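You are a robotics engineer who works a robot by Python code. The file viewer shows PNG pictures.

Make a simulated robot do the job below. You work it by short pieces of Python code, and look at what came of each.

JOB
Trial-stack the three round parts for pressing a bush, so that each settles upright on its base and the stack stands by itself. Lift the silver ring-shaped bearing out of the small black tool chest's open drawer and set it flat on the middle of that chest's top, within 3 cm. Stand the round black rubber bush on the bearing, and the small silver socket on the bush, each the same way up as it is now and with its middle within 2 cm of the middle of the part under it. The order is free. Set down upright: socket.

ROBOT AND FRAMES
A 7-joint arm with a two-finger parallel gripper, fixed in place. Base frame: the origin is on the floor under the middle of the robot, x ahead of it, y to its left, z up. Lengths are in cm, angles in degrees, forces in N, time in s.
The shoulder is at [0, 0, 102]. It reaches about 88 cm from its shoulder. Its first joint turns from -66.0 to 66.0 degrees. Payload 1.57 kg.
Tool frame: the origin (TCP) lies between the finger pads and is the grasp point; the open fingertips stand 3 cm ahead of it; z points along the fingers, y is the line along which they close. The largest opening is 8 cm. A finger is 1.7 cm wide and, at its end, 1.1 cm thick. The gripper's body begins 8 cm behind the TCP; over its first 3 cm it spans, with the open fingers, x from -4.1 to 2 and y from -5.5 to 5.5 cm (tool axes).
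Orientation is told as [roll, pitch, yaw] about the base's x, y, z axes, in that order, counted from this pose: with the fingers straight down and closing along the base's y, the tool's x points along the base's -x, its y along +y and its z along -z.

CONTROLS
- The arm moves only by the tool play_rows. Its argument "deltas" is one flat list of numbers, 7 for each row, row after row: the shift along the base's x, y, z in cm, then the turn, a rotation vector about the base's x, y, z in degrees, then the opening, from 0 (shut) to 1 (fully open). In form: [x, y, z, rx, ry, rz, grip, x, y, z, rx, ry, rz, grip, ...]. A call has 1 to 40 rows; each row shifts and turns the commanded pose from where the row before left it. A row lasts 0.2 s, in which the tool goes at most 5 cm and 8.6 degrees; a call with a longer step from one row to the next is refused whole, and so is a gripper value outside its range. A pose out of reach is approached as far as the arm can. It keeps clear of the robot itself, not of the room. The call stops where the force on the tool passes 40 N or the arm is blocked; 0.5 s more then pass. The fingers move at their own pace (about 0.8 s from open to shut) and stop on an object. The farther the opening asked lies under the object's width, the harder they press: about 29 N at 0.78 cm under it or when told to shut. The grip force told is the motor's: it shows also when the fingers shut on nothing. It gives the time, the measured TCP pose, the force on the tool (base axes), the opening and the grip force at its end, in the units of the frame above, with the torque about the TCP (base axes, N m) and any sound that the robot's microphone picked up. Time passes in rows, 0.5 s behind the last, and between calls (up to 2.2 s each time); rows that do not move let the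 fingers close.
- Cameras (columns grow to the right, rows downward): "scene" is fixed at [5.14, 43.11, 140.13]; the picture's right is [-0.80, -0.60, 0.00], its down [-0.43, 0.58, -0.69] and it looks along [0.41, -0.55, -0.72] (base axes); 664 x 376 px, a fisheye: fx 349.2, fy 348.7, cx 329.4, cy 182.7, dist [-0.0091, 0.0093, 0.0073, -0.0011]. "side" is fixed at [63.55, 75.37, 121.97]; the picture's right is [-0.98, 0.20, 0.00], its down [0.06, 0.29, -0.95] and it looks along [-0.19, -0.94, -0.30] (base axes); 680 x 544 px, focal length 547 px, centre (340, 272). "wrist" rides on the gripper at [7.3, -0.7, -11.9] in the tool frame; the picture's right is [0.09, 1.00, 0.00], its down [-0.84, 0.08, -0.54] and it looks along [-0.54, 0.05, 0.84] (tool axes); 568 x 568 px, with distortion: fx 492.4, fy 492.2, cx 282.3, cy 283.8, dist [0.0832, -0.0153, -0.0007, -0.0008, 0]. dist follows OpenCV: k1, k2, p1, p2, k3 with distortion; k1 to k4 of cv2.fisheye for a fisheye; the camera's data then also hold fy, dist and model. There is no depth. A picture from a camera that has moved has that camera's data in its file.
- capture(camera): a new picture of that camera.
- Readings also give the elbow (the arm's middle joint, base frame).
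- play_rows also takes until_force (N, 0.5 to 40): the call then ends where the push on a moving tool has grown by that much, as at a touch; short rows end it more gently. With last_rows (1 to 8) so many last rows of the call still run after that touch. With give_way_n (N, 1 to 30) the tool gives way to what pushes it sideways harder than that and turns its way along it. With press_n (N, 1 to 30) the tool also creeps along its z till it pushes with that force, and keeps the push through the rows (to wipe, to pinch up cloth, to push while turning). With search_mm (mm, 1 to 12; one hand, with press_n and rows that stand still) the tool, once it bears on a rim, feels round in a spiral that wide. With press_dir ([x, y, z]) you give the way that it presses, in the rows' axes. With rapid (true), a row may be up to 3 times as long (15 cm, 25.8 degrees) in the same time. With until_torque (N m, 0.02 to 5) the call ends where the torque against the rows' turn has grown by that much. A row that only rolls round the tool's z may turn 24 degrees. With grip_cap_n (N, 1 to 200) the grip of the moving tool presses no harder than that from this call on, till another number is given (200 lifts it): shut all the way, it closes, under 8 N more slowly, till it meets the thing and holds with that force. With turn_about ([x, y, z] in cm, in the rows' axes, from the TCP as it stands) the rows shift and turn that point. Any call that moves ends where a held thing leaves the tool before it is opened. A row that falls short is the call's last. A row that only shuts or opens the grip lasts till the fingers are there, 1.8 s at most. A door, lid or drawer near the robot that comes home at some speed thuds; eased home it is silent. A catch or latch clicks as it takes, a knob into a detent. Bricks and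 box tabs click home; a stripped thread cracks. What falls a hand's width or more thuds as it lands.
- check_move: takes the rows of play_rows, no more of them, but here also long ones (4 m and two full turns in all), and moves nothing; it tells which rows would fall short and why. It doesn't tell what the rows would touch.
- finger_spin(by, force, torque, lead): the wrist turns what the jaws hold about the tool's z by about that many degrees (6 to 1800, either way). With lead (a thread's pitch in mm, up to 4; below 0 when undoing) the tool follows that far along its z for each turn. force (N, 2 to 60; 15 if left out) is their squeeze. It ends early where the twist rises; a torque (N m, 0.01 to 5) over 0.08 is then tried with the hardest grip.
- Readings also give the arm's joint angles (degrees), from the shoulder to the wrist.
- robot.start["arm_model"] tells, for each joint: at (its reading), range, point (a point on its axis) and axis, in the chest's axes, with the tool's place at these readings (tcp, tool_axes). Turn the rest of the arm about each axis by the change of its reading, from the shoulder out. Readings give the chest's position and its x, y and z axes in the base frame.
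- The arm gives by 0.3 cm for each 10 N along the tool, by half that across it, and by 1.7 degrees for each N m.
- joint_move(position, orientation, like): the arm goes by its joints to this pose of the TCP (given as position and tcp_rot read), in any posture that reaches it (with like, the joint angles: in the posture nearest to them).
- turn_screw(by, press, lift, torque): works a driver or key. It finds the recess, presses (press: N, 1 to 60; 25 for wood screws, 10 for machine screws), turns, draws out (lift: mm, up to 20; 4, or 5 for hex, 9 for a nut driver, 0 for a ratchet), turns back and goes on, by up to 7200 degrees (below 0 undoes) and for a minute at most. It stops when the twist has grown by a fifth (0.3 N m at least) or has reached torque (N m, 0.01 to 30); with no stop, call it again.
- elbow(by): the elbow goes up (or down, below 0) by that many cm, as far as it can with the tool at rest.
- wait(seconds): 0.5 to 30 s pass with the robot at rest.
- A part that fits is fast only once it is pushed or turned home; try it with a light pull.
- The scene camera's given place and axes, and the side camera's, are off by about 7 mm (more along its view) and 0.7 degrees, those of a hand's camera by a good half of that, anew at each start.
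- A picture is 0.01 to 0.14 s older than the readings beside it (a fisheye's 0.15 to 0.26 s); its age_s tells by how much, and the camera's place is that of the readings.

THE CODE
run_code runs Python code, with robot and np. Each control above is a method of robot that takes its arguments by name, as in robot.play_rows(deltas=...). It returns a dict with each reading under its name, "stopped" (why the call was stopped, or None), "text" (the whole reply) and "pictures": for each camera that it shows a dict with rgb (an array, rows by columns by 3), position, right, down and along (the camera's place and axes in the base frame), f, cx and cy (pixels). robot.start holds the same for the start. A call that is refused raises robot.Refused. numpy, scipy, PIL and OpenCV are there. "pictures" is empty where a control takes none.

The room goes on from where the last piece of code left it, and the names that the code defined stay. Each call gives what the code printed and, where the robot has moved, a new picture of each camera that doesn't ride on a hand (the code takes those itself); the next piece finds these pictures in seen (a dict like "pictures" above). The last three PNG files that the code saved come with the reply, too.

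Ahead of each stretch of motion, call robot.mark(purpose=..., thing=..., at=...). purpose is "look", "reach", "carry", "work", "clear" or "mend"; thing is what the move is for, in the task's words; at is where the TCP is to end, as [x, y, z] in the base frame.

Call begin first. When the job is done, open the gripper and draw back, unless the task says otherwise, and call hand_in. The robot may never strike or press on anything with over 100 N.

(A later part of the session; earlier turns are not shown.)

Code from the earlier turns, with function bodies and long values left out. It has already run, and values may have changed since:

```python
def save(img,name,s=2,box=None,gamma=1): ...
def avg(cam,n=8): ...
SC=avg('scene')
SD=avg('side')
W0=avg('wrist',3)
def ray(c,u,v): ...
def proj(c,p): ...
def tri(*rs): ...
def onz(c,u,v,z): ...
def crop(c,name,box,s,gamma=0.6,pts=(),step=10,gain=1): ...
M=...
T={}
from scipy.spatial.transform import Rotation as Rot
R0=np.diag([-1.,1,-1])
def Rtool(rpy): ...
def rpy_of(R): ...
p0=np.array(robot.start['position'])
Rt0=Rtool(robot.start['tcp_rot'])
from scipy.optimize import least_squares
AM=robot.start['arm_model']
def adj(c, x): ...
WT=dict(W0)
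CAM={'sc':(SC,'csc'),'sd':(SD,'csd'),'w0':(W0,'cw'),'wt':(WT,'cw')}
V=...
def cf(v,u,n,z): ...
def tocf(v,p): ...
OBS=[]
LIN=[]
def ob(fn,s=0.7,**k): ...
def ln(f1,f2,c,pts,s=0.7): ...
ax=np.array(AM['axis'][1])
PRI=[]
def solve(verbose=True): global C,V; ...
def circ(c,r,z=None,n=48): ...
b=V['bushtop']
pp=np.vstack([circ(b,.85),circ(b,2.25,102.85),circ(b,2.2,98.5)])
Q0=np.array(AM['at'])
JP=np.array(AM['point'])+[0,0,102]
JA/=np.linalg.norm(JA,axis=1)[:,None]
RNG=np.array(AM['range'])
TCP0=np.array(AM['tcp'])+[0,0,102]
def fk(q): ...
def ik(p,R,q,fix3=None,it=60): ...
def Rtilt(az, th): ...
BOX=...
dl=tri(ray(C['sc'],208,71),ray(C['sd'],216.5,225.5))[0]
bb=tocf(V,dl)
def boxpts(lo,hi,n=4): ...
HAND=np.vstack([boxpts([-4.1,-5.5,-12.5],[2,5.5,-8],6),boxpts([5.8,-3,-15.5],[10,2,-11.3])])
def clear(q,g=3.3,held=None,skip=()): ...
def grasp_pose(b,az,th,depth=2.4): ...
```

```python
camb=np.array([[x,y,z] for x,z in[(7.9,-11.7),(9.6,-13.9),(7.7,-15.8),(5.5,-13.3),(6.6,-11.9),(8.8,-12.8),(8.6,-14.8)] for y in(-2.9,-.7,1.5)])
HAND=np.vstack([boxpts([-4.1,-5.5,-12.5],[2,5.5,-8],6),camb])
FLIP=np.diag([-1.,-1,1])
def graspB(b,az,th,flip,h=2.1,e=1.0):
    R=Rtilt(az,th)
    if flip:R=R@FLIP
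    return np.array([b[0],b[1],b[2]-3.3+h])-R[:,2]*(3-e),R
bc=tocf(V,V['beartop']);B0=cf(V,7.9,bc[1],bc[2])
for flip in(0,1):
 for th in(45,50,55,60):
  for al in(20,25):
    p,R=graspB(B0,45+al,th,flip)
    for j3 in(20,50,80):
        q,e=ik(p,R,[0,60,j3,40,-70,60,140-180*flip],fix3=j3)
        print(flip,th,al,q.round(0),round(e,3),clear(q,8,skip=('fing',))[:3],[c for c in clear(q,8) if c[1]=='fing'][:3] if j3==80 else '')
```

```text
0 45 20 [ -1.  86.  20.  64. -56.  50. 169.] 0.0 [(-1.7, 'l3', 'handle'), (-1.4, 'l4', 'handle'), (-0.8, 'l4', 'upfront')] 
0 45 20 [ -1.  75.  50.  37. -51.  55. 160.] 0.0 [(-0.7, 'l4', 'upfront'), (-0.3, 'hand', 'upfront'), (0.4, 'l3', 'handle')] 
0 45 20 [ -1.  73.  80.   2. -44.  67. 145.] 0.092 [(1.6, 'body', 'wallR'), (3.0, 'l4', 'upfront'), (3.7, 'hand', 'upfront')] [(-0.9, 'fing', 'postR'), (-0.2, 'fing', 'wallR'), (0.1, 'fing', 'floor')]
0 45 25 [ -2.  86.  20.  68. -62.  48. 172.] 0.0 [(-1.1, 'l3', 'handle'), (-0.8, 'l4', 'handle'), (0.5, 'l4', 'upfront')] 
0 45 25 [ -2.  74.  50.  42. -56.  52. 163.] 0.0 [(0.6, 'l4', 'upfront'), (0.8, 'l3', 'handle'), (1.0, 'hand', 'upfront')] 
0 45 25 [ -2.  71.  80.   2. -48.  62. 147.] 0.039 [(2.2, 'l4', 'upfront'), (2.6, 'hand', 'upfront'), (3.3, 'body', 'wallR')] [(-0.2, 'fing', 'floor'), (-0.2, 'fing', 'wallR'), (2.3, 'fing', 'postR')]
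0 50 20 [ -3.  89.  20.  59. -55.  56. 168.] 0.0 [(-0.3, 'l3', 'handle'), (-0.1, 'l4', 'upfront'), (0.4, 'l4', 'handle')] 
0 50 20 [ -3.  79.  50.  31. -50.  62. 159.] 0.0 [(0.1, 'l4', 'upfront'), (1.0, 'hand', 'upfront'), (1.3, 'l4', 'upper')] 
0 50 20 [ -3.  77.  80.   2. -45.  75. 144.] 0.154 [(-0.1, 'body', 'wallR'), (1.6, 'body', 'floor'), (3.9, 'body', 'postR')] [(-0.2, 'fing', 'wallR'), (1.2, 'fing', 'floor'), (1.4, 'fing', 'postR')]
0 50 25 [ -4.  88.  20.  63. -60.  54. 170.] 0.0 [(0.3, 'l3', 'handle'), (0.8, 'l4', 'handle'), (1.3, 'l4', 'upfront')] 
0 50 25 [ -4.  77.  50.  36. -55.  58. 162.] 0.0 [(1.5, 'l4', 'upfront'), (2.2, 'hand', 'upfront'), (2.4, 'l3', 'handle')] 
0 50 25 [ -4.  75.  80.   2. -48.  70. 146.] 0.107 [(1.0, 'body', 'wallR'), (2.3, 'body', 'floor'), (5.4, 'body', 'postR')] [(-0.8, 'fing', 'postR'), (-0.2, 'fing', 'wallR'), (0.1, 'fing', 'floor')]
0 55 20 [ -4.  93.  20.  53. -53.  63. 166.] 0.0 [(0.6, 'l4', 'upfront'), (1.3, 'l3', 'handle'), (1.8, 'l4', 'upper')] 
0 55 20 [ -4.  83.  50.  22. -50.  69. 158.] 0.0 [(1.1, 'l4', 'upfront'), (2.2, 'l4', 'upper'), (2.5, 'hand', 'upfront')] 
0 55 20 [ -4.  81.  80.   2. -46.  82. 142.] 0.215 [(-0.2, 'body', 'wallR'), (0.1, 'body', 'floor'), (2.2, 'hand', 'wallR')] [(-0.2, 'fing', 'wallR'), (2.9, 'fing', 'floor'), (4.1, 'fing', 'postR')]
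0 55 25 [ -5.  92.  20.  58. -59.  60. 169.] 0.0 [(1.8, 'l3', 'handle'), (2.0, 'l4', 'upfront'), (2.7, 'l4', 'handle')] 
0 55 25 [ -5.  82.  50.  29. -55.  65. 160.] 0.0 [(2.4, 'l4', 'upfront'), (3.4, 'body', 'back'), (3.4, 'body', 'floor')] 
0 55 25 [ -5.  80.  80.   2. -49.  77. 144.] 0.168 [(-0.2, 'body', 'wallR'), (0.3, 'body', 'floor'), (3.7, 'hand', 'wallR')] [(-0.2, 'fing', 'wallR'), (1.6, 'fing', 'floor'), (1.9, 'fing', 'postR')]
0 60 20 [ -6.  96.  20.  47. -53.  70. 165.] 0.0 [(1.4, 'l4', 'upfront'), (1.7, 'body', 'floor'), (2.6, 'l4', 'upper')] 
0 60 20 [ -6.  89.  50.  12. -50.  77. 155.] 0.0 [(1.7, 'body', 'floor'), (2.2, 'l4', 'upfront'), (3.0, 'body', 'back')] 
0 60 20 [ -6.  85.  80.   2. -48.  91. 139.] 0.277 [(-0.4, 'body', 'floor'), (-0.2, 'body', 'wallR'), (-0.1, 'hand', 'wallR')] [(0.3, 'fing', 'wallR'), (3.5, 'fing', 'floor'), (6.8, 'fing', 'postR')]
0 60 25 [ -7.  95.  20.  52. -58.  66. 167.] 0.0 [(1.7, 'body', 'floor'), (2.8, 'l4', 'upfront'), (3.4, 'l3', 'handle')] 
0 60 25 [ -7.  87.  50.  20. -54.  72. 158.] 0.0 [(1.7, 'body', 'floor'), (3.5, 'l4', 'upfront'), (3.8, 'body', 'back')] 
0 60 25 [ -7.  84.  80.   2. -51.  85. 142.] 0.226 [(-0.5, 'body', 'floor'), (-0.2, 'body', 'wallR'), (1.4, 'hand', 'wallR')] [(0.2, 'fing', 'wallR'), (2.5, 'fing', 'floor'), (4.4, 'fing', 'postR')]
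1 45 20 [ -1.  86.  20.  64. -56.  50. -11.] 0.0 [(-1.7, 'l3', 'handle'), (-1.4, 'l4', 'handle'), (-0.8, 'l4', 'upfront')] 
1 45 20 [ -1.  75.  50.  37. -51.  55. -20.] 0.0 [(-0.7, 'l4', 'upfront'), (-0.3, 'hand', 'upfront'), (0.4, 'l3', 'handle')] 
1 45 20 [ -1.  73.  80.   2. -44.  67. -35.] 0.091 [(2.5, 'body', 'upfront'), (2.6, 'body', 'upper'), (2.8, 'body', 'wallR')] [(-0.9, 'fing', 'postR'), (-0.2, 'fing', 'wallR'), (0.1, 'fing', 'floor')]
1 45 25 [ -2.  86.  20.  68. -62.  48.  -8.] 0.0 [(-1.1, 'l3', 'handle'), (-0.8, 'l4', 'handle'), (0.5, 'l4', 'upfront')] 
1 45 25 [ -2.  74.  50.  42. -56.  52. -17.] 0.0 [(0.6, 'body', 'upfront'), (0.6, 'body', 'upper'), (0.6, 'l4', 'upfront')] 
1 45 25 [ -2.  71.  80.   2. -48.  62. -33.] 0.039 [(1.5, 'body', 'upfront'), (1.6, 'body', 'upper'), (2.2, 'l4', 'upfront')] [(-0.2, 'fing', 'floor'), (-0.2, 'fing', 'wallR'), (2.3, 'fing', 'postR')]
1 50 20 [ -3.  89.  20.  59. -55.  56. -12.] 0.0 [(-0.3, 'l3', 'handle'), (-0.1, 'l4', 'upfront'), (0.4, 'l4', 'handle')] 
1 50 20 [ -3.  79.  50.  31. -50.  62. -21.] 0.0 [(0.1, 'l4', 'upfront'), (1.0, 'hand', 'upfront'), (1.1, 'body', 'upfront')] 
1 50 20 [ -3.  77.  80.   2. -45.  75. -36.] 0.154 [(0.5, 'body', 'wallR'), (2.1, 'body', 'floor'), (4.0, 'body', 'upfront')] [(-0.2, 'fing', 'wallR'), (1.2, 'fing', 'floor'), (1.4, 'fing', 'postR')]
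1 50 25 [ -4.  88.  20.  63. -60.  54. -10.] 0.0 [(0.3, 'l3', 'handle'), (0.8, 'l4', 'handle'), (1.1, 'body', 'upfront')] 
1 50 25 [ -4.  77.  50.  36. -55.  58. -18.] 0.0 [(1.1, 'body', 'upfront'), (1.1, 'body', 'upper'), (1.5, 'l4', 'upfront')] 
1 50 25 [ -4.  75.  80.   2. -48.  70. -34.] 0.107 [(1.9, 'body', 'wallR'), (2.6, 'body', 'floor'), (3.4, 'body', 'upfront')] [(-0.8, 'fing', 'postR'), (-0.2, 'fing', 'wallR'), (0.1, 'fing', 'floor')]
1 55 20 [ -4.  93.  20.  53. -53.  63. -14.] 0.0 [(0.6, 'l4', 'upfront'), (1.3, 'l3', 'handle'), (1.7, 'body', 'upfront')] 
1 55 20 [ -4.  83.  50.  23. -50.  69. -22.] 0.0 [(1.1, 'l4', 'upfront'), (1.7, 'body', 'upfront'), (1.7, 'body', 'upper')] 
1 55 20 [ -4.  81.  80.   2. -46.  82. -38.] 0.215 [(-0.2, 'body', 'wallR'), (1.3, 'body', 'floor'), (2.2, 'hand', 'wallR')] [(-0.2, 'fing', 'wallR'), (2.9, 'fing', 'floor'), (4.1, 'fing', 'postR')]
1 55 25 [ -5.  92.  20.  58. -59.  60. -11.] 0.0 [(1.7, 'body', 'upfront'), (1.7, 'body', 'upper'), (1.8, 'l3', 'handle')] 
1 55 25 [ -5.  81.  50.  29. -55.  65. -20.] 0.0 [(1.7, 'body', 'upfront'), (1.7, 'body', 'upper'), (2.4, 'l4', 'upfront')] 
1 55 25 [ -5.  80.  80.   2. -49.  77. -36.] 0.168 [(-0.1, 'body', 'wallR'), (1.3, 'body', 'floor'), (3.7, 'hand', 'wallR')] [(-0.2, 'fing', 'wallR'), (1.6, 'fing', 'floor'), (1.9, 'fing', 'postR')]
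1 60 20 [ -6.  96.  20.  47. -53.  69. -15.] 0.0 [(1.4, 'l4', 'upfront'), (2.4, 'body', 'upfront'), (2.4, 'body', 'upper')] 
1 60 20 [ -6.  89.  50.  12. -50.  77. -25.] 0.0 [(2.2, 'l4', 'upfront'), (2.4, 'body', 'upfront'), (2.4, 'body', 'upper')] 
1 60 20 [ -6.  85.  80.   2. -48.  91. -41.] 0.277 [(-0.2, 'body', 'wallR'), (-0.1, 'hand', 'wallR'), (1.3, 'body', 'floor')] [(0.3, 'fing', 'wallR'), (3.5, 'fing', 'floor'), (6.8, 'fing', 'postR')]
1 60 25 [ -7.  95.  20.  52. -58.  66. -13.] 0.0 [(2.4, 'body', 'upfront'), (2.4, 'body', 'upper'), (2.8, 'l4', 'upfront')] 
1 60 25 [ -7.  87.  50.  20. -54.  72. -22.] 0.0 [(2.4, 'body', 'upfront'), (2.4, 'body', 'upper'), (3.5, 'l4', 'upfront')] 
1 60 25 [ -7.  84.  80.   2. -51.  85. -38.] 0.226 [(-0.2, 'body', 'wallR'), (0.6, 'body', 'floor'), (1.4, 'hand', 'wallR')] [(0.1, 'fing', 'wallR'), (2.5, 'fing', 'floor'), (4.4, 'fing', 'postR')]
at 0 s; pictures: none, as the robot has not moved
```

```python
from scipy.interpolate import PchipInterpolator, CubicSpline
S=dict(robot.start)
def cur(): return np.array(S['position'],float),Rtool(S['tcp_rot'])
def plan(wps,R1=None,g0=1,g1=None,vmax=3.5,rot=(0,1),gr=(0,1),start=None,wmax=7.5,nmin=2):
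    p,R=cur() if start is None else start
    R1=R if R1 is None else R1;g1=g0 if g1 is None else g1
    W=np.array([p]+[np.array(w,float) for w in wps])
    for _ in range(4 if len(W)>2 else 0): # corner cutting
        W=np.vstack([W[:1]]+[np.array([.75*a+.25*b,.25*a+.75*b]) for a,b in zip(W[:-1],W[1:])]+[W[-1:]])
    s=np.r_[0,np.cumsum(np.linalg.norm(np.diff(W,axis=0),axis=1))];L=s[-1];s=s/max(L,1e-9)
    rv=Rot.from_matrix(R1@R.T).as_rotvec()
    for n in range(nmin,200):
        k=np.arange(n)+.5;ramp=min(3.,n/2);v=np.minimum(1,np.minimum(k,n-k)/ramp);f=np.r_[0,np.cumsum(v)]/v.sum()
        Pp=np.stack([np.interp(f,s,W[:,i]) for i in range(3)],1)
        a=np.clip((f-rot[0])/(rot[1]-rot[0]),0,1);a=.5*a+.5*(a*a*(3-2*a)) if rot!=(0,1) else a
        if np.linalg.norm(np.diff(Pp,axis=0),axis=1).max()<=vmax and np.degrees(np.linalg.norm(rv))*np.diff(a).max()<=wmax:break
    G=g0+(g1-g0)*np.clip((f-gr[0])/(gr[1]-gr[0]),0,1)
    rows=np.c_[np.diff(Pp,axis=0),np.diff(a)[:,None]*np.degrees(rv),np.clip(G[1:],0,1)]
    poses=[(Pp[i],Rot.from_rotvec(rv*a[i]).as_matrix()@R,G[i]) for i in range(1,n+1)]
    return rows,poses
def sim(poses,q=None,fix3=None,held=None,skip=(),pr=True,g=None):
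    q=np.array(S['joint angles']) if q is None else q;worst=[]
    for p,R,gg in poses:
        q,e=ik(p,R,q,fix3);c=clear(q,gg*8 if g is None else g,held,skip);worst.append(c[0])
        if pr:print(tocf(V,p).round(1),q.round(0),round(e,3),c[:2])
    return q,min(worst)
def flat(rows): return [round(float(x),4) for x in np.array(rows).ravel()]
LOG=[]
def play(rows,**k):
    global S
    S=robot.play_rows(deltas=flat(rows),**k);LOG.append(S);print(S['text']);print('stopped:',S['stopped']);return S
AZ=70;TH=58
pg,Rg=graspB(B0,AZ,TH,1,e=0.85);print(pg,tocf(V,pg),rpy_of(Rg))
rows,poses=plan([cf(V,17,15,113),cf(V,19,15,85),cf(V,19,11,61)],Rg,rot=(0,.62),vmax=4)
print(len(rows));q,wst=sim(poses)
for j in(-10,6,30):print(j,sim(poses,fix3=j,pr=False))
print(robot.check_move(deltas=flat(rows))['text'])
```

```text
[ 36.4184517  -12.83322637  51.29177719] [ 9.55364852 -0.67455391 51.29177719] [ 0. 58. 70.]
27
[  9.1  -5.5 115.8] [ 23.  14.   6.  72.  -0.  88. -23.] 0.0 [(9.3, 'fing', 'bush'), (13.5, 'fing', 'upper')]
[  9.6  -4.1 115.6] [ 21.  13.   7.  74.  -1.  87. -22.] 0.0 [(9.2, 'fing', 'bush'), (13.3, 'fing', 'upper')]
[ 10.5  -1.8 115.3] [ 17.  10.   7.  77.  -3.  87. -21.] 0.0 [(9.3, 'fing', 'bush'), (12.9, 'fing', 'upper')]
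[ 11.6   0.9 114.9] [ 12.   8.   8.  80.  -6.  88. -20.] 0.0 [(10.0, 'fing', 'bush'), (12.9, 'fing', 'upper')]
[ 12.6   3.6 114.5] [  7.   7.   9.  82.  -9.  90. -18.] 0.0 [(11.4, 'fing', 'bush'), (12.6, 'fing', 'upper')]
[ 13.7   6.4 114.1] [  1.   6.   9.  84. -11.  92. -17.] 0.0 [(12.5, 'fing', 'upper'), (13.0, 'fing', 'bush')]
[ 14.7   8.9 113. ] [ -5.   6.  10.  86. -14.  93. -16.] 0.0 [(12.1, 'fing', 'upper'), (14.5, 'fing', 'bush')]
[ 15.7  11.2 111.4] [-10.   7.  12.  88. -16.  94. -15.] 0.0 [(11.6, 'fing', 'upper'), (15.8, 'fing', 'bush')]
[ 16.5  12.9 109.1] [-15.   8.  14.  90. -18.  93. -15.] 0.0 [(10.8, 'fing', 'upper'), (16.5, 'fing', 'handle')]
[ 17.1  14.  106.4] [-19.  10.  16.  92. -20.  92. -15.] 0.0 [(10.0, 'fing', 'upper'), (14.2, 'fing', 'handle')]
[ 17.5  14.7 103.6] [-22.  13.  18.  93. -22.  91. -16.] 0.0 [(9.4, 'fing', 'upper'), (11.8, 'fing', 'handle')]
[ 17.9  15.  100.7] [-24.  16.  20.  93. -24.  89. -17.] 0.0 [(9.4, 'fing', 'handle'), (9.4, 'fing', 'upper')]
[18.1 15.  97.7] [-26.  20.  22.  93. -27.  87. -18.] 0.0 [(7.2, 'fing', 'handle'), (9.2, 'fing', 'upper')]
[18.3 15.  94.8] [-28.  24.  24.  93. -29.  85. -18.] 0.0 [(5.6, 'fing', 'handle'), (8.4, 'fing', 'upfront')]
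[18.5 14.9 91.8] [-29.  28.  26.  92. -31.  83. -18.] 0.0 [(4.9, 'fing', 'handle'), (7.8, 'fing', 'upfront')]
[18.6 14.7 88.9] [-30.  32.  28.  90. -33.  82. -18.] 0.0 [(4.7, 'fing', 'handle'), (7.6, 'fing', 'upfront')]
[18.7 14.5 85.9] [-30.  36.  29.  89. -34.  79. -17.] 0.0 [(5.0, 'fing', 'handle'), (7.4, 'fing', 'upfront')]
[18.8 14.3 83. ] [-29.  40.  30.  86. -34.  77. -16.] 0.0 [(6.1, 'fing', 'handle'), (7.2, 'fing', 'upfront')]
[18.9 14.  80. ] [-29.  44.  31.  84. -35.  75. -14.] 0.0 [(6.9, 'fing', 'upfront'), (7.5, 'fing', 'handle')]
[19.  13.6 77.1] [-29.  48.  31.  81. -36.  74. -13.] 0.0 [(6.5, 'fing', 'upfront'), (7.7, 'fing', 'upper')]
[19.  13.2 74.1] [-28.  52.  32.  78. -36.  72. -13.] 0.0 [(6.1, 'fing', 'upfront'), (7.3, 'fing', 'upper')]
[19.  12.7 71.2] [-28.  57.  32.  75. -37.  71. -12.] 0.0 [(5.6, 'fing', 'upfront'), (6.8, 'fing', 'upper')]
[19.  12.2 68.3] [-27.  61.  31.  71. -38.  70. -12.] 0.0 [(5.3, 'fing', 'upfront'), (6.5, 'fing', 'upper')]
[19.  11.7 65.4] [-26.  66.  31.  67. -39.  70. -11.] 0.0 [(5.5, 'fing', 'upfront'), (6.7, 'fing', 'upper')]
[19.  11.3 62.9] [-26.  71.  30.  64. -39.  70. -11.] 0.0 [(6.5, 'fing', 'upfront'), (7.3, 'l4', 'wallL')]
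[19.  11.1 61.5] [-26.  73.  29.  62. -39.  70. -12.] 0.0 [(6.5, 'l4', 'wallL'), (6.9, 'hand', 'wallL')]
[19. 11. 61.] [-26.  74.  29.  61. -39.  70. -12.] 0.0 [(6.3, 'l4', 'wallL'), (6.7, 'hand', 'wallL')]
-10 (array([-25.5578661 ,  92.72707157, -10.        ,  85.87261541, -40.3801616 ,  66.42684692,  -8.66881131]), (4.7, 'fing', 'handle'))
6 (array([-25.55783207,  84.8491177 ,   6.        ,  77.10834589, -40.20105863,  66.91669814,  -9.12115094]), (4.7, 'fing', 'handle'))
30 (array([-25.5576444 ,  73.96185068,  30.        ,  60.16537343, -39.23116716,  69.86340742, -11.75376985]), (4.7, 'fing', 'handle'))
every row is in reach
at 0 s; pictures: scene, side
```

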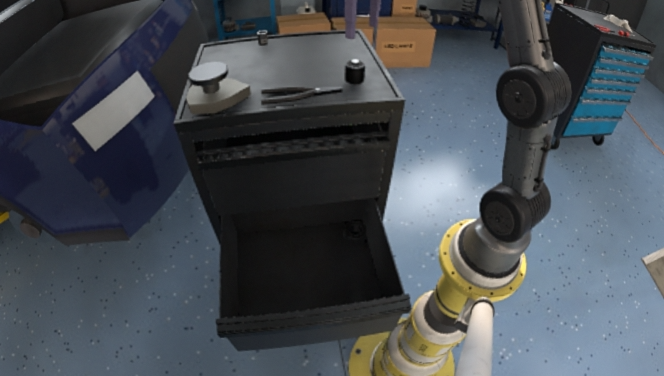

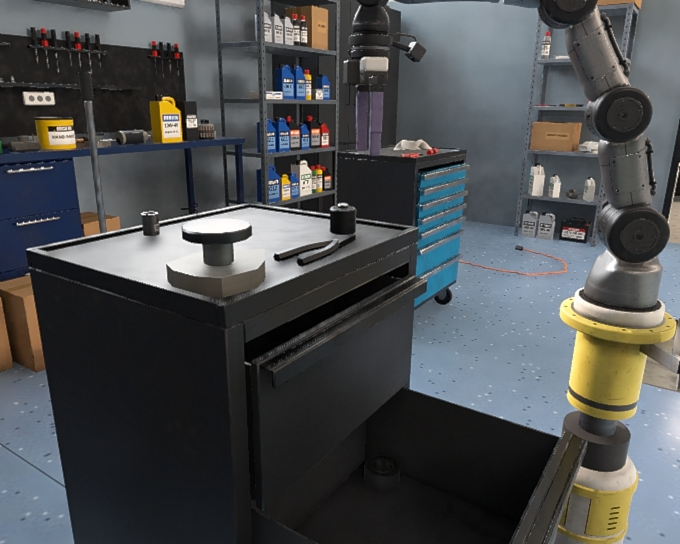

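```python
rows,poses=plan([cf(V,16,15,113),cf(V,18,15.5,84),cf(V,17.5,9.5,61)],Rg,rot=(0,.62),vmax=4.2,wmax=8.2)
print(len(rows),[sim(poses,fix3=j,pr=False)[1] for j in(None,-10,6,40)])
robot.mark(purpose='reach',thing='silver ring-shaped bearing',at=[float(x) for x in pg.round(1)])
play(rows)
W1=avg('wrist',6);S1=S;SD1=avg('side',4);SC1=avg('scene',4)
def wc(Wp): return adj(Wp,V['cw'])
b=B0
crop(W1,'a.png',(0,0,568,568),2,0.6,pts=proj(wc(W1),np.vstack([circ(b,3.6),circ(b,1.85),circ(b,3.6,48.05)])),step=40)
```

```text
25 [(4.5, 'fing', 'upfront'), (4.5, 'fing', 'upfront'), (4.5, 'fing', 'upfront'), (4.5, 'fing', 'upfront')]
t: 5.5
position: [34.87, -0.03, 60.88]
tcp_rot: [0.0, 57.9, 69.9]
ft_force: [0.1, 0.0, 0.1]
moment: [0.01, -0.03, 0.0]
grip_width: 8.0
finger_force: 0.0
joint angles: [-23.1, 73.1, 31.0, 61.5, -41.6, 68.3, -11.2]
elbow: [32.47, 13.73, 99.86]
joints allow a turn about the tool's z of: [190.0, -160.0]
chest position: [-0.03, 0.05, 102.0]
chest axes: [[1.0, 0.0, 0.0], [0.0, 1.0, 0.0], [0.0, 0.0, 1.0]]
stopped: None
at 6 s; pictures: scene, side, a.png
```

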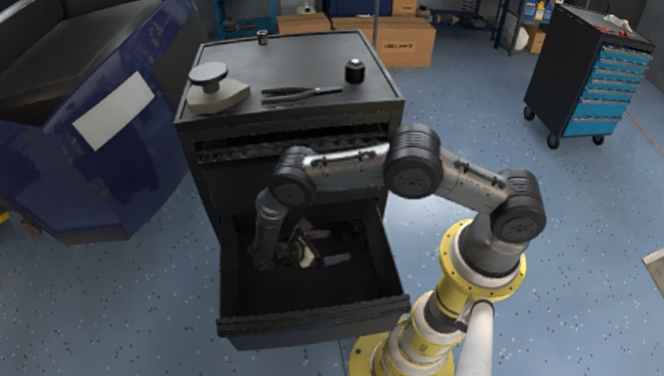

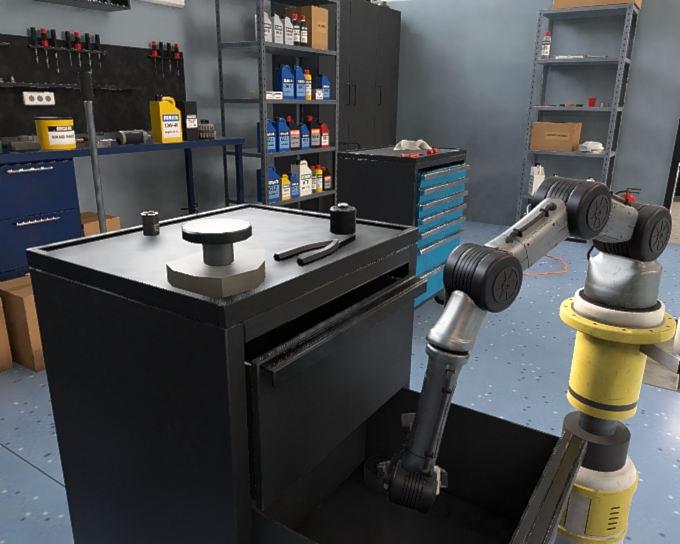

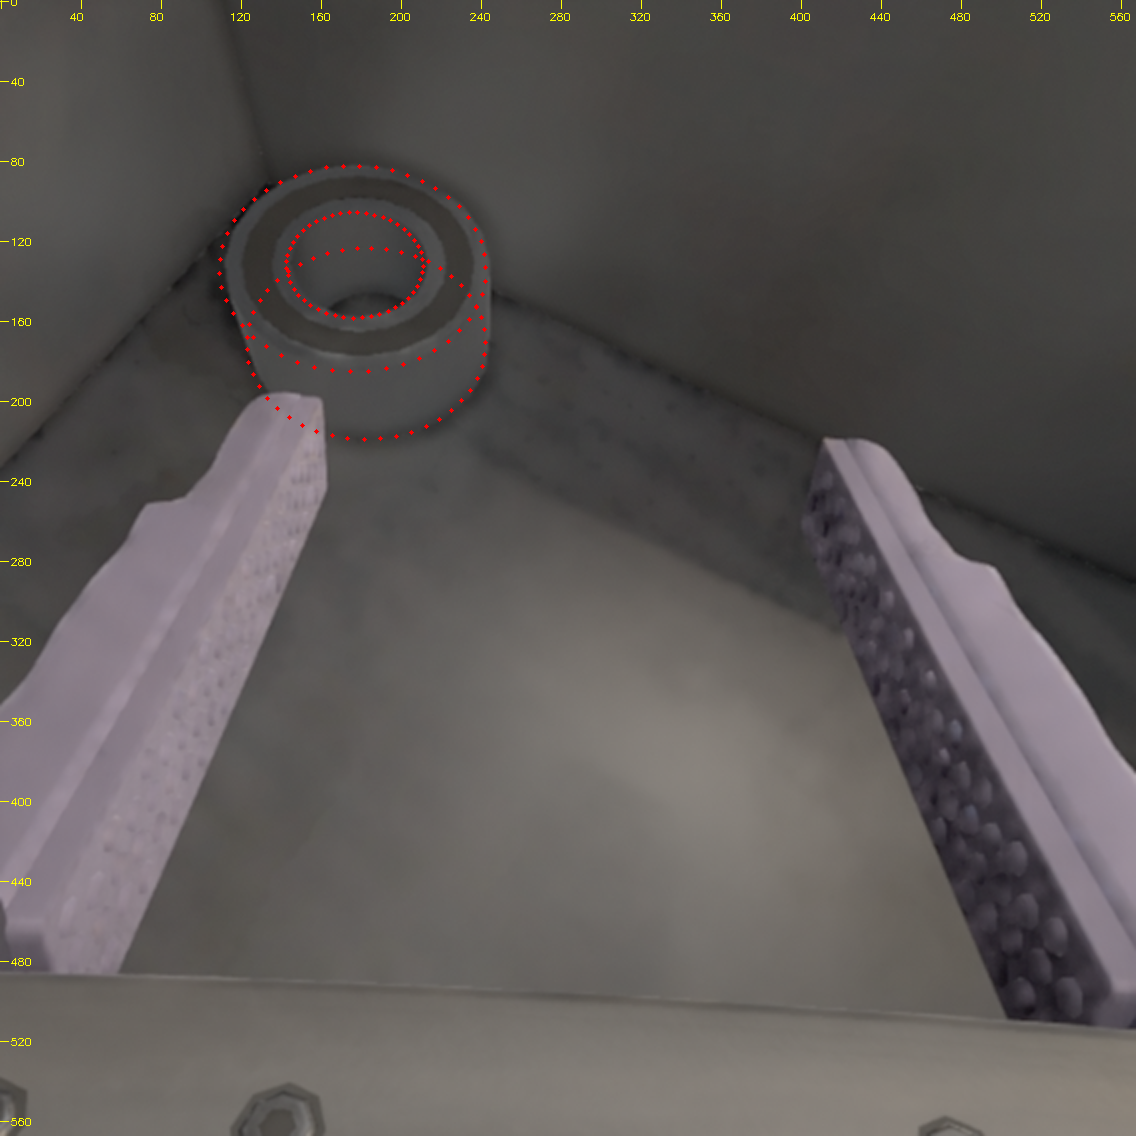

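```python
crop(W1,'a.png',(90,60,280,240),6,0.8,gain=4.5,step=10)
crop(W1,'b.png',(0,0,568,330),2,0.8,gain=4.5,step=20)
crop(SD1,'c.png',(340,380,480,530),7,0.7,gain=2)
```

```text
at 6 s; pictures: a.png, b.png, c.png
```

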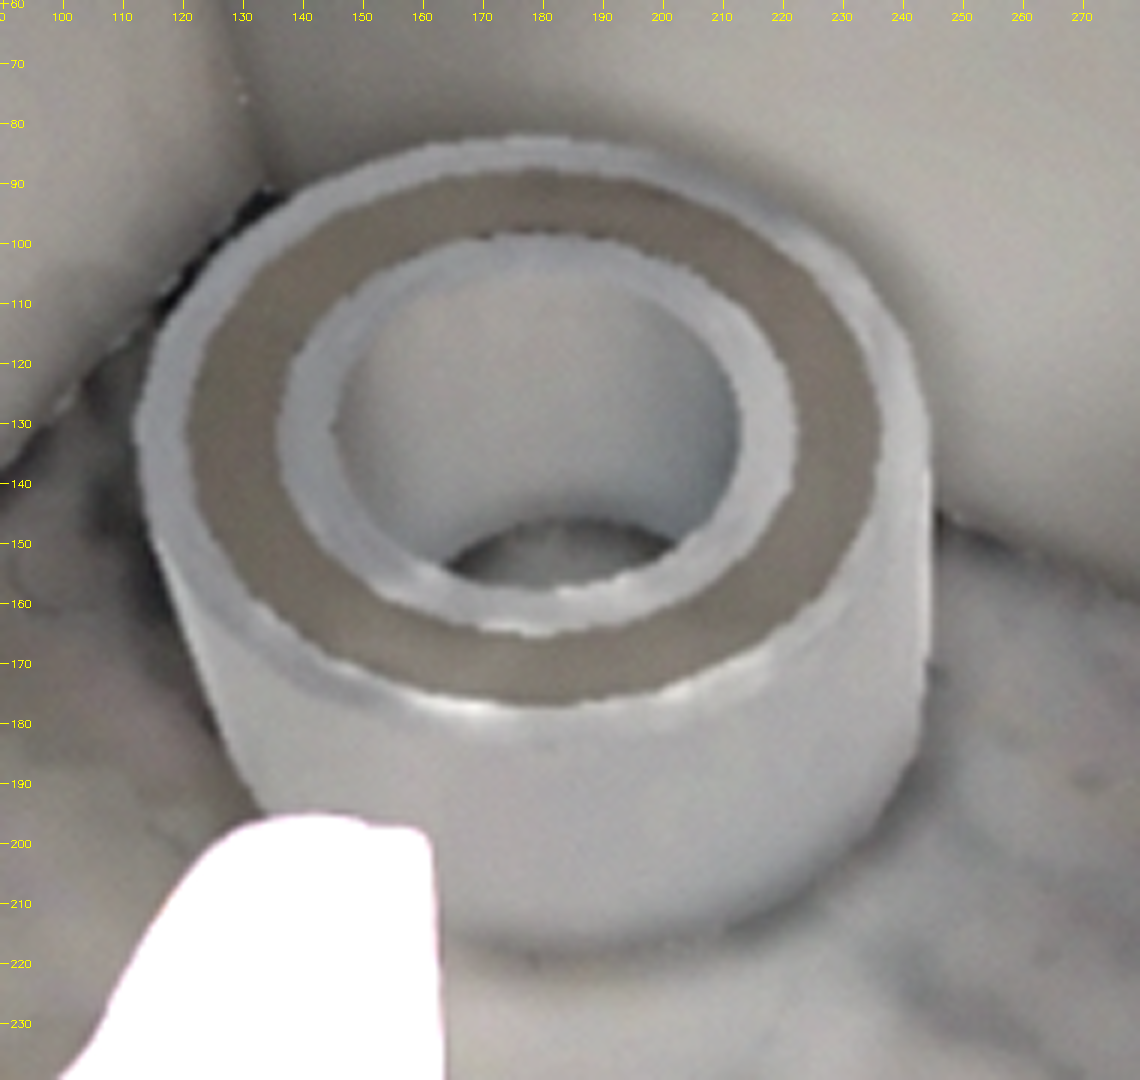

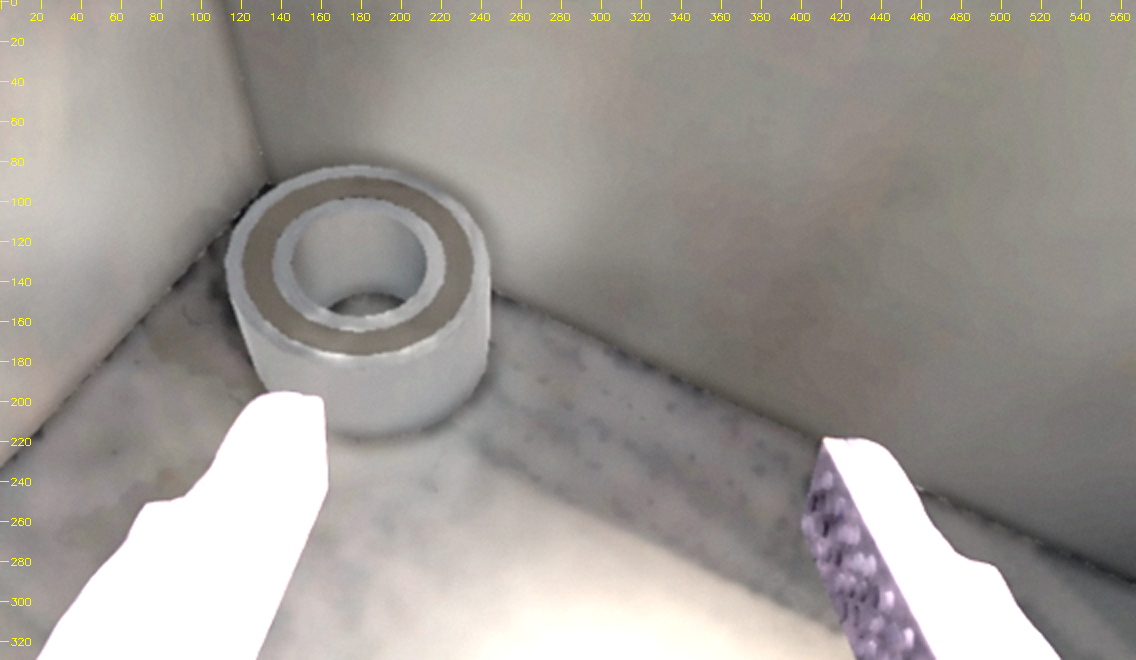

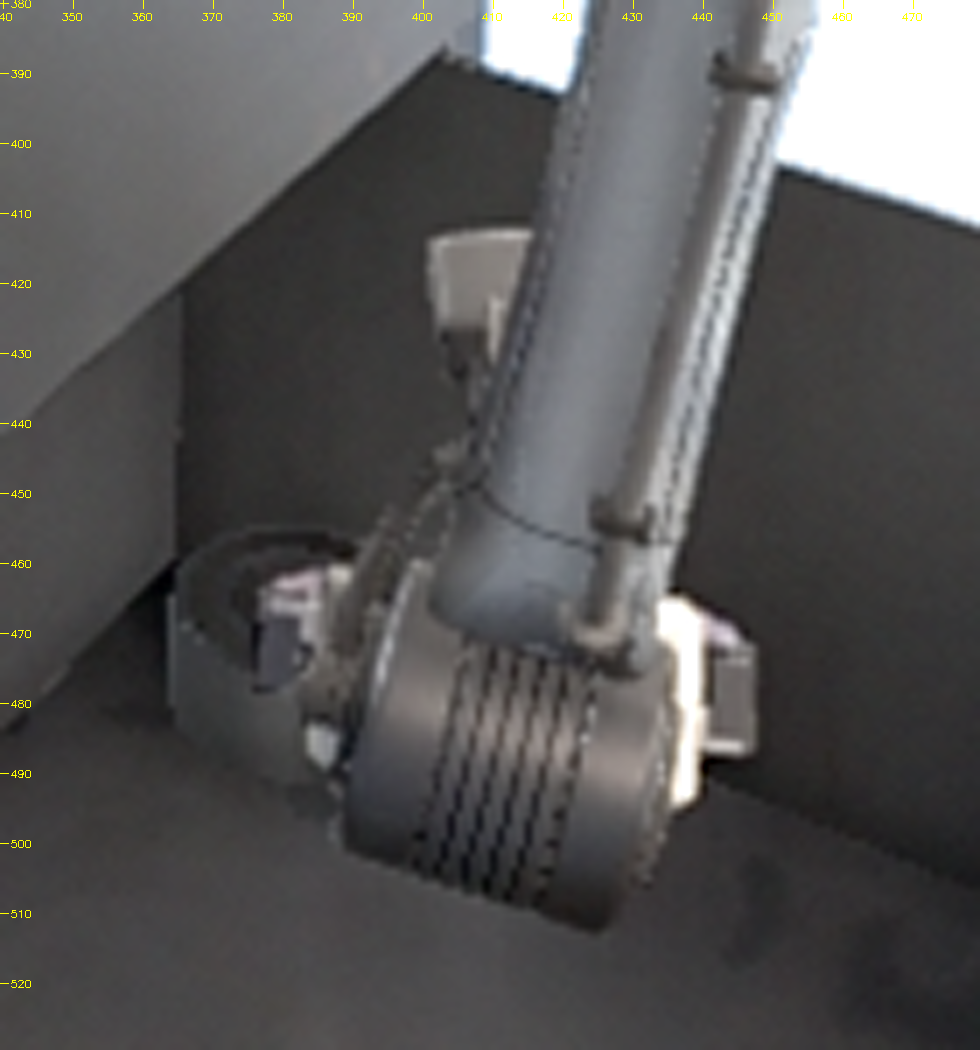

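```python
CAM['w1']=(W1,'cw')
V['bd']=np.array([3.6,1.85,3.3,3.1,2.35]) # outer r, bore r, height, seal outer, seal inner
_cache={}
def camdirs(c,pts):
    B=np.stack([c['right'],c['down'],c['along']],1).astype(float)
    d=np.array([np.linalg.solve(B,ray(c,*p)[1]) for p in pts]);return d
def cir(fc,fr,c,pts,s=1.0):
    D=camdirs(CAM[c][0],pts)
    def f(v):
        cc=adj(CAM[c][0],v[CAM[c][1]]);d=D@np.stack([cc['right'],cc['down'],cc['along']]);o=cc['position'];ce=fc(v)
        t=(ce[2]-o[2])/d[:,2];X=o+d*t[:,None];rad=X[:,:2]-ce[:2];rr=np.linalg.norm(rad,axis=1)
        tang=np.c_[-rad[:,1],rad[:,0],0*rr]/rr[:,None];nn=np.cross(tang,d);nn/=np.linalg.norm(nn,axis=1)[:,None]
        k=np.abs((nn[:,:2]*rad).sum(1))/rr
        return (rr-fr(v))*k/t*cc['f']/s
    PRI.append(f);return f
def z2p(pts,box,s): return [(box[0]+x/s-.5,box[1]+y/s-.5) for x,y in pts]
bx=(90,60)
bt=lambda v:v['beartop'];bbm=lambda v:v['beartop']-[0,0,v['bd'][2]]
cir(bt,lambda v:v['bd'][0],'w1',z2p([(133,425),(160,325),(230,240),(310,188),(420,147),(535,134),(660,155),(850,258),(912,345),(931,430)],bx,6))
cir(bt,lambda v:v['bd'][3],'w1',z2p([(186,425),(535,169),(881,430),(540,708),(260,598),(825,590),(300,243),(770,242)],bx,6))
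cir(bt,lambda v:v['bd'][4],'w1',z2p([(277,430),(540,233),(798,430),(535,634)],bx,6))
cir(bt,lambda v:v['bd'][1],'w1',z2p([(332,425),(742,425),(535,591),(444,570),(676,542)],bx,6))
cir(bbm,lambda v:v['bd'][1],'w1',z2p([(565,517),(446,567),(674,541)],bx,6))
cir(bbm,lambda v:v['bd'][0],'w1',z2p([(560,948),(720,925),(850,845),(905,770)],bx,6),2)
PRI.append(lambda v:(v['beartop'][2]-v['bd'][2]-v['dr'][4])/.05)
ln(lambda v:cf(v,v['dr'][0],0,v['dr'][4]),lambda v:cf(v,v['dr'][0],20,v['dr'][4]),'w1',[(247,145),(405,218),(462,244),(566,290)],1.5)
ln(lambda v:cf(v,0,v['dr'][3],v['dr'][4]),lambda v:cf(v,40,v['dr'][3],v['dr'][4]),'w1',[(133,91),(100,126),(1,232)],1.5)
ln(lambda v:cf(v,v['dr'][0],v['dr'][3],48),lambda v:cf(v,v['dr'][0],v['dr'][3],60),'w1',[(130,76),(113,8)],2)
solve();print(tocf(V,V['beartop']))
```

```text
csc [ 0.42 -0.29  0.99 -0.28  0.87  0.46] +- [0.31 0.16 0.18 0.12 0.2  0.17]
csd [ 0.24  0.62  0.51 -0.13  0.27 -0.6 ] +- [0.34 0.2  0.17 0.11 0.2  0.1 ]
cw [-0.25 -0.3   0.36  0.02  0.06  0.2 ] +- [0.05 0.06 0.08 0.18 0.18 0.16]
ch [ 29.2  -19.13  45.1   49.71  41.79  99.1 ] +- [0.09 0.15 0.21 0.13 0.25 0.1 ]
j [4.83 4.22] +- [0.23 0.26]
fw [0.81] +- [0.03]
dr [ 4.23 67.88 29.97 -7.43 48.16] +- [0.13 0.18 0.48 0.18 0.21]
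up [ 1.13  3.72 68.94] +- [0.26 0.23 0.31]
hd [ 3.94  3.71 90.49] +- [0.25 0.23 0.23]
bushtop [ 43.14 -20.55 103.44] +- [0.08 0.07 0.09]
socktop [ 76.97 -24.08 102.13] +- [0.17 0.32 0.13]
pivot [ 46.4  -10.55  99.43] +- [0.08 0.08 0.1 ]
beartop [ 35.66 -14.45  51.5 ] +- [0.05 0.18 0.19]
bd [3.57 1.82 3.35 3.12 2.34] +- [0.04 0.03 0.08 0.04 0.04]
[-0.   0.9 -0.1 -0.3 -0.2 -0.3  0.  -0.1  0.5  0.2  0.   0.   0.7  0.3 -0.3 -0.2  0.5 -0.2  0.2  0.3 -0.  -0.1  0.   0.1  0.1 -1.2  0.5  0.9 -0.8  1.7 -0.3
 -0.1  0.1  0.3  0.   0.2 -0.5 -1.   0.2  0.1  0.2  0.7 -0.1 -0.5 -0.2  0.  -0.2  0.  -0.1 -0.3 -0.   0.4  0.4 -0.5 -0.1  0.  -0.3  0.2  0.2 -0.2 -0.  -0.7
  0.   0.1  0.  -0.1  1.1 -0.2 -0.1  0.6 -1.  -0.1  0.5 -1.3 -0.4  0.4  0.3  0.1 -0.  -0.6 -0.3  0.  -0.2 -0.1 -0.2  0.1  0.2 -0.1  0.5 -0.  -0.3 -0.2 -0.2
  0.1  0.1  0.  -0.2  0.4 -0.1 -0.1  0.2 -0.2  0.3 -0.1 -0.1 -0.5 -0.1  0.4  0.4  0.   0.4  0.8 -0.6  1.1 -0.6  1.7  0.9  0.5  1.2  0.6 -0.3  0.5 -1.2 -0.9
 -1.1  0.7  0.1  0.2  0.7  0.3  0.4  0.1 -0.2 -0.1  0.  -0.6 -0.1  0.3  0.2  0.2  0.1 -0.   0.1 -0.4  0.4 -0.4 -0.  -0.  -0.1  0.2 -0.1  0.5  0.2  0.5  0.1
 -0.6  0.  -0.6 -0.3 -0.7 -0.4 -0.2 -0.  -0.1]
[ 7.87417787 -1.27531544 51.50260312]
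at 6 s; pictures: none, as the robot has not moved
```

```python
B0=V['beartop']-[0,.05,.05]
pg,Rg=graspB(B0,AZ,TH,1,h=2.0,e=0.85)
tv=np.array([np.cos(np.radians(AZ)),np.sin(np.radians(AZ)),0])
pre=pg+tv*4.5+[0,0,.3];print(pg,pre,tocf(V,pre))
rows,poses=plan([cf(V,16.5,5.5,51.7),pre],Rg,vmax=1.8)
q,_=sim(poses,skip=(('fing','floor'),))
r2,p2=plan([pg],Rg,vmax=1,start=(pre,Rg));q,_=sim(p2,q);print(clear(q,8)[:12])
```

```text
[ 36.28681006 -12.79068701  51.29192954] [37.82590071 -8.56207021 51.59192954] [13.57448183  1.35128019 51.59192954]
[17.5  9.3 60.6] [-23.  74.  31.  61. -42.  68. -11.] 0.0 [(6.0, 'body', 'upfront'), (6.2, 'fing', 'upfront')]
[17.4  9.  59.8] [-22.  75.  30.  60. -42.  68. -11.] 0.0 [(6.0, 'body', 'upfront'), (6.3, 'fing', 'upfront')]
[17.3  8.4 58.4] [-22.  78.  30.  57. -43.  68. -12.] 0.0 [(6.3, 'body', 'upfront'), (6.9, 'fing', 'upfront')]
[17.1  7.7 56.8] [-21.  81.  29.  55. -44.  69. -12.] 0.0 [(6.3, 'body', 'upfront'), (7.1, 'l4', 'wallL')]
[16.9  7.  55.1] [-20.  85.  27.  52. -44.  69. -13.] 0.0 [(5.6, 'body', 'upfront'), (6.8, 'body', 'upper')]
[16.5  6.1 53.6] [-19.  88.  26.  49. -45.  69. -14.] 0.0 [(4.9, 'body', 'upfront'), (6.1, 'body', 'upper')]
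[16.   5.  52.3] [-17.  91.  25.  46. -46.  70. -15.] 0.0 [(4.1, 'body', 'upfront'), (5.0, 'body', 'floor')]
[15.1  3.6 51.6] [-15.  93.  24.  45. -48.  69. -16.] 0.0 [(3.0, 'body', 'upfront'), (4.1, 'body', 'upper')]
[14.3  2.3 51.6] [-13.  93.  24.  45. -50.  69. -16.] 0.0 [(2.1, 'body', 'upfront'), (3.0, 'body', 'upper')]
[13.7  1.6 51.6] [-12.  93.  25.  45. -51.  68. -16.] 0.0 [(1.8, 'body', 'upfront'), (2.5, 'body', 'upper')]
[13.6  1.4 51.6] [-12.  93.  25.  45. -51.  68. -16.] 0.0 [(1.7, 'body', 'upfront'), (2.3, 'body', 'upper')]
[13.4  1.3 51.6] [-11.  93.  25.  45. -51.  68. -16.] 0.0 [(1.2, 'fing', 'floor'), (1.7, 'body', 'upfront')]
[13.   1.1 51.6] [-11.  92.  25.  45. -52.  68. -16.] 0.0 [(1.2, 'fing', 'floor'), (1.7, 'body', 'upfront')]
[12.3  0.8 51.5] [-10.  92.  26.  46. -53.  67. -15.] 0.0 [(1.1, 'fing', 'floor'), (1.8, 'body', 'upfront')]
[11.5  0.4 51.4] [ -9.  91.  26.  47. -54.  66. -15.] 0.0 [(1.1, 'fing', 'floor'), (1.9, 'body', 'upfront')]
[10.7  0.  51.4] [ -8.  91.  27.  47. -55.  66. -14.] 0.0 [(1.0, 'fing', 'floor'), (1.5, 'fing', 'back')]
[10.  -0.3 51.3] [ -7.  91.  28.  48. -56.  65. -14.] 0.0 [(0.9, 'fing', 'wallR'), (1.0, 'fing', 'floor')]
[ 9.6 -0.5 51.3] [ -7.  90.  28.  48. -57.  65. -14.] 0.0 [(0.5, 'fing', 'wallR'), (0.9, 'fing', 'floor')]
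[ 9.5 -0.5 51.3] [ -6.  90.  28.  48. -57.  65. -13.] 0.0 [(0.3, 'fing', 'wallR'), (0.9, 'fing', 'floor')]
[(0.3, 'fing', 'wallR'), (0.9, 'fing', 'floor'), (1.0, 'fing', 'back'), (2.0, 'body', 'upfront'), (2.0, 'body', 'upper'), (2.2, 'fing', 'postR'), (2.8, 'l4', 'upfront'), (3.3, 'l3', 'handle'), (4.0, 'body', 'floor'), (4.0, 'l2', 'handle'), (4.0, 'l4', 'upper'), (4.3, 'body', 'back')]
at 6 s; pictures: none, as the robot has not moved
```

```python
pre=pg+tv*4.5+[0,0,.2]
rows,poses=plan([cf(V,16.5,5.5,51.5),pre],Rg,vmax=1.8)
play(rows)
W2=avg('wrist',6);S2=S;SD2=avg('side',4);SC2=avg('scene',4)
b=V['beartop']
crop(W2,'a.png',(0,0,568,568),2,0.7,gain=2.5,pts=proj(wc(W2),np.vstack([circ(b,3.57),circ(b,1.82),circ(b,3.57,48.15)])),step=40)
crop(SD2,'b.png',(280,230,560,544),3,0.7,gain=2,step=20)
```

```text
t: 8.2
position: [37.8, -8.43, 51.59]
tcp_rot: [0.2, 57.9, 70.3]
ft_force: [-0.1, -0.7, -0.2]
moment: [0.02, 0.04, 0.01]
grip_width: 8.0
finger_force: 0.1
joint angles: [-11.7, 92.7, 24.6, 45.0, -51.0, 68.3, -16.3]
elbow: [32.9, 7.0, 89.83]
joints allow a turn about the tool's z of: [200.0, -150.0]
chest position: [-0.03, 0.05, 102.0]
chest axes: [[1.0, 0.0, 0.0], [0.0, 1.0, 0.0], [0.0, 0.0, 1.0]]
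stopped: None
at 8 s; pictures: scene, side, a.png, b.png
```

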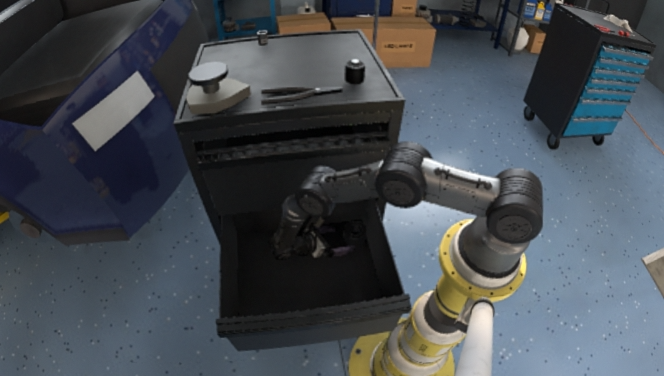

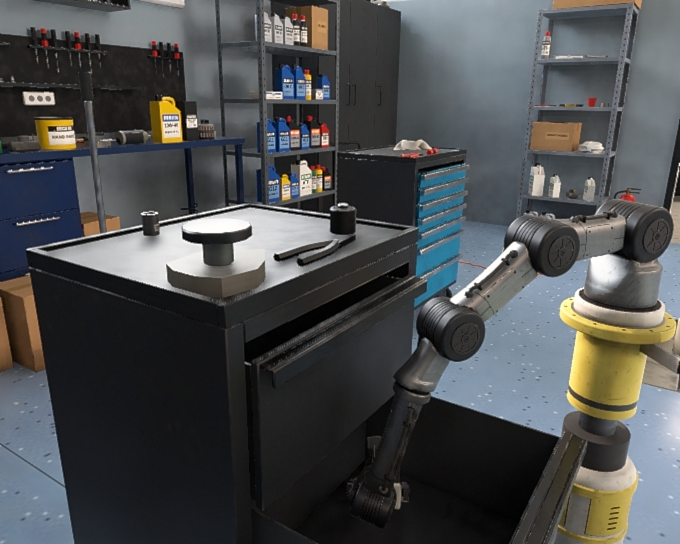

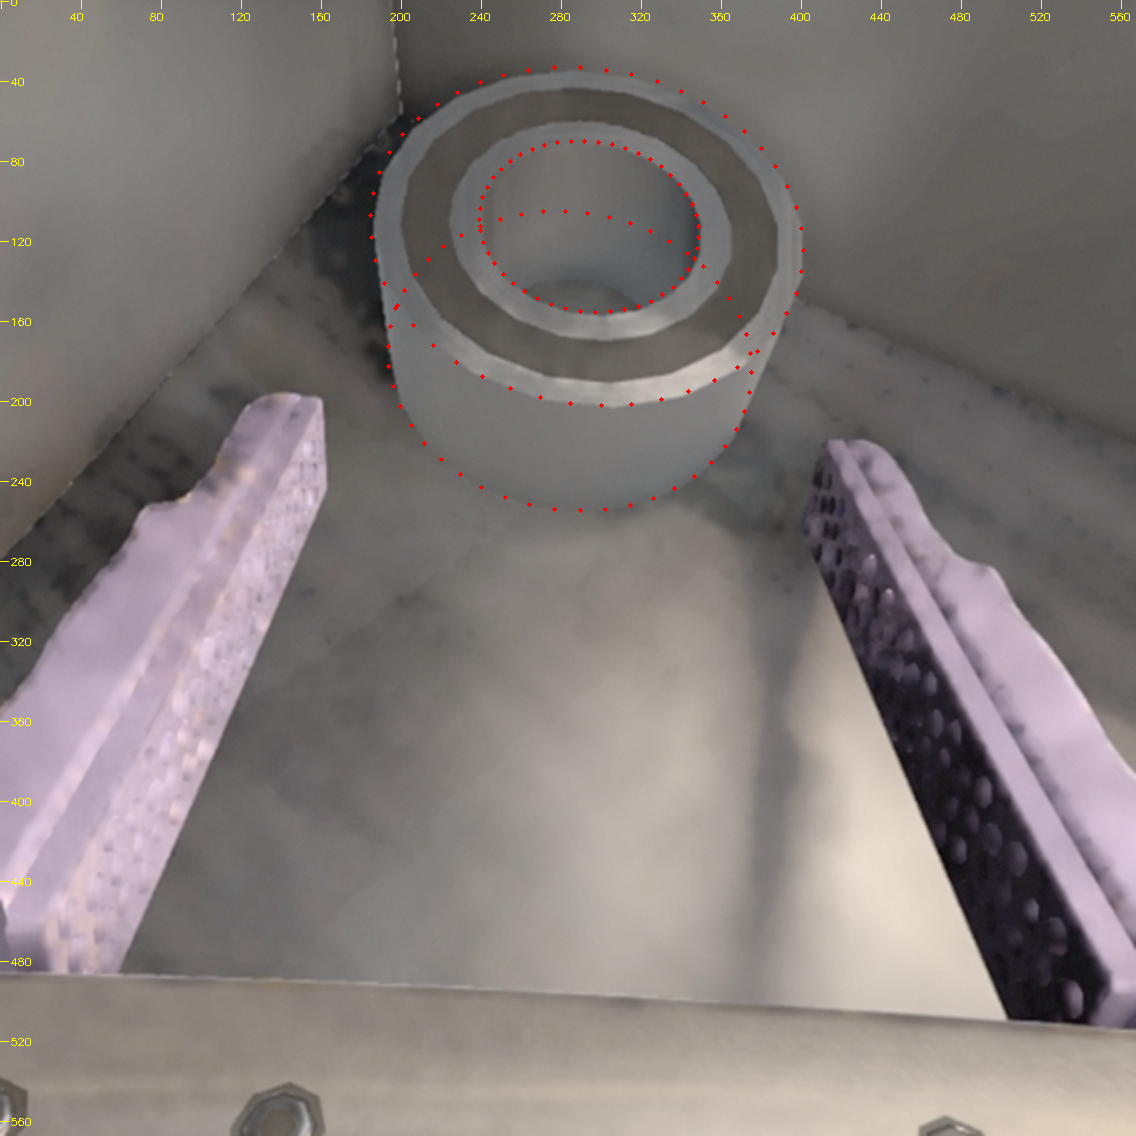

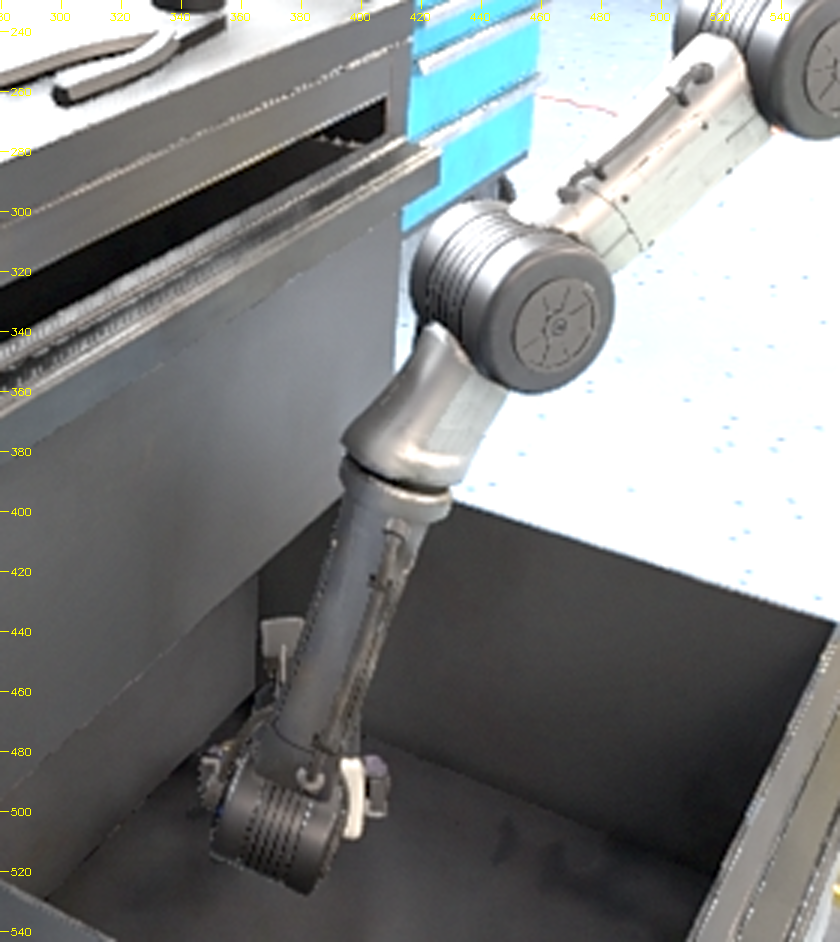

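```python
pg,Rg=graspB(V['beartop']+[0.02,0.03,-.03],AZ,TH,1,h=2.0,e=0.85)
rows,poses=plan([pg],None,vmax=0.9,nmin=5)
play(rows,until_force=6)
if S['stopped'] is None:
    play([[0,0,0,0,0,0,0]])
W3=avg('wrist',6);S3=S
b=V['beartop']
crop(W3,'a.png',(0,0,568,568),2,0.7,gain=2.5,pts=proj(wc(W3),np.vstack([circ(b,3.57),circ(b,1.82),circ(b,3.57,48.15)])),step=40)
```

```text
t: 10.7
position: [36.35, -12.91, 51.48]
tcp_rot: [0.1, 58.0, 70.4]
ft_force: [-0.3, -0.4, -0.3]
moment: [-0.01, -0.02, 0.0]
grip_width: 8.0
finger_force: 0.0
joint angles: [-6.4, 90.3, 28.0, 48.0, -57.2, 64.8, -13.7]
elbow: [33.34, 3.63, 90.67]
joints allow a turn about the tool's z of: [200.0, -160.0]
chest position: [-0.03, 0.05, 102.0]
chest axes: [[1.0, 0.0, 0.0], [0.0, 1.0, 0.0], [0.0, 0.0, 1.0]]
stopped: None
t: 11.7
position: [36.33, -12.92, 51.45]
tcp_rot: [0.4, 58.0, 70.3]
ft_force: [-2.3, 0.3, 1.1]
mean force: [-1.48, -0.28, 0.53]
moment: [0.05, -0.06, 0.01]
grip_width: 7.12
finger_force: 28.9
joint angles: [-6.3, 90.4, 27.9, 47.9, -57.0, 64.9, -13.9]
elbow: [33.34, 3.63, 90.67]
joints allow a turn about the tool's z of: [200.0, -160.0]
chest position: [-0.03, 0.05, 102.0]
chest axes: [[1.0, 0.0, 0.0], [0.0, 1.0, 0.0], [0.0, 0.0, 1.0]]
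stopped: None
at 12 s; pictures: scene, side, a.png
```

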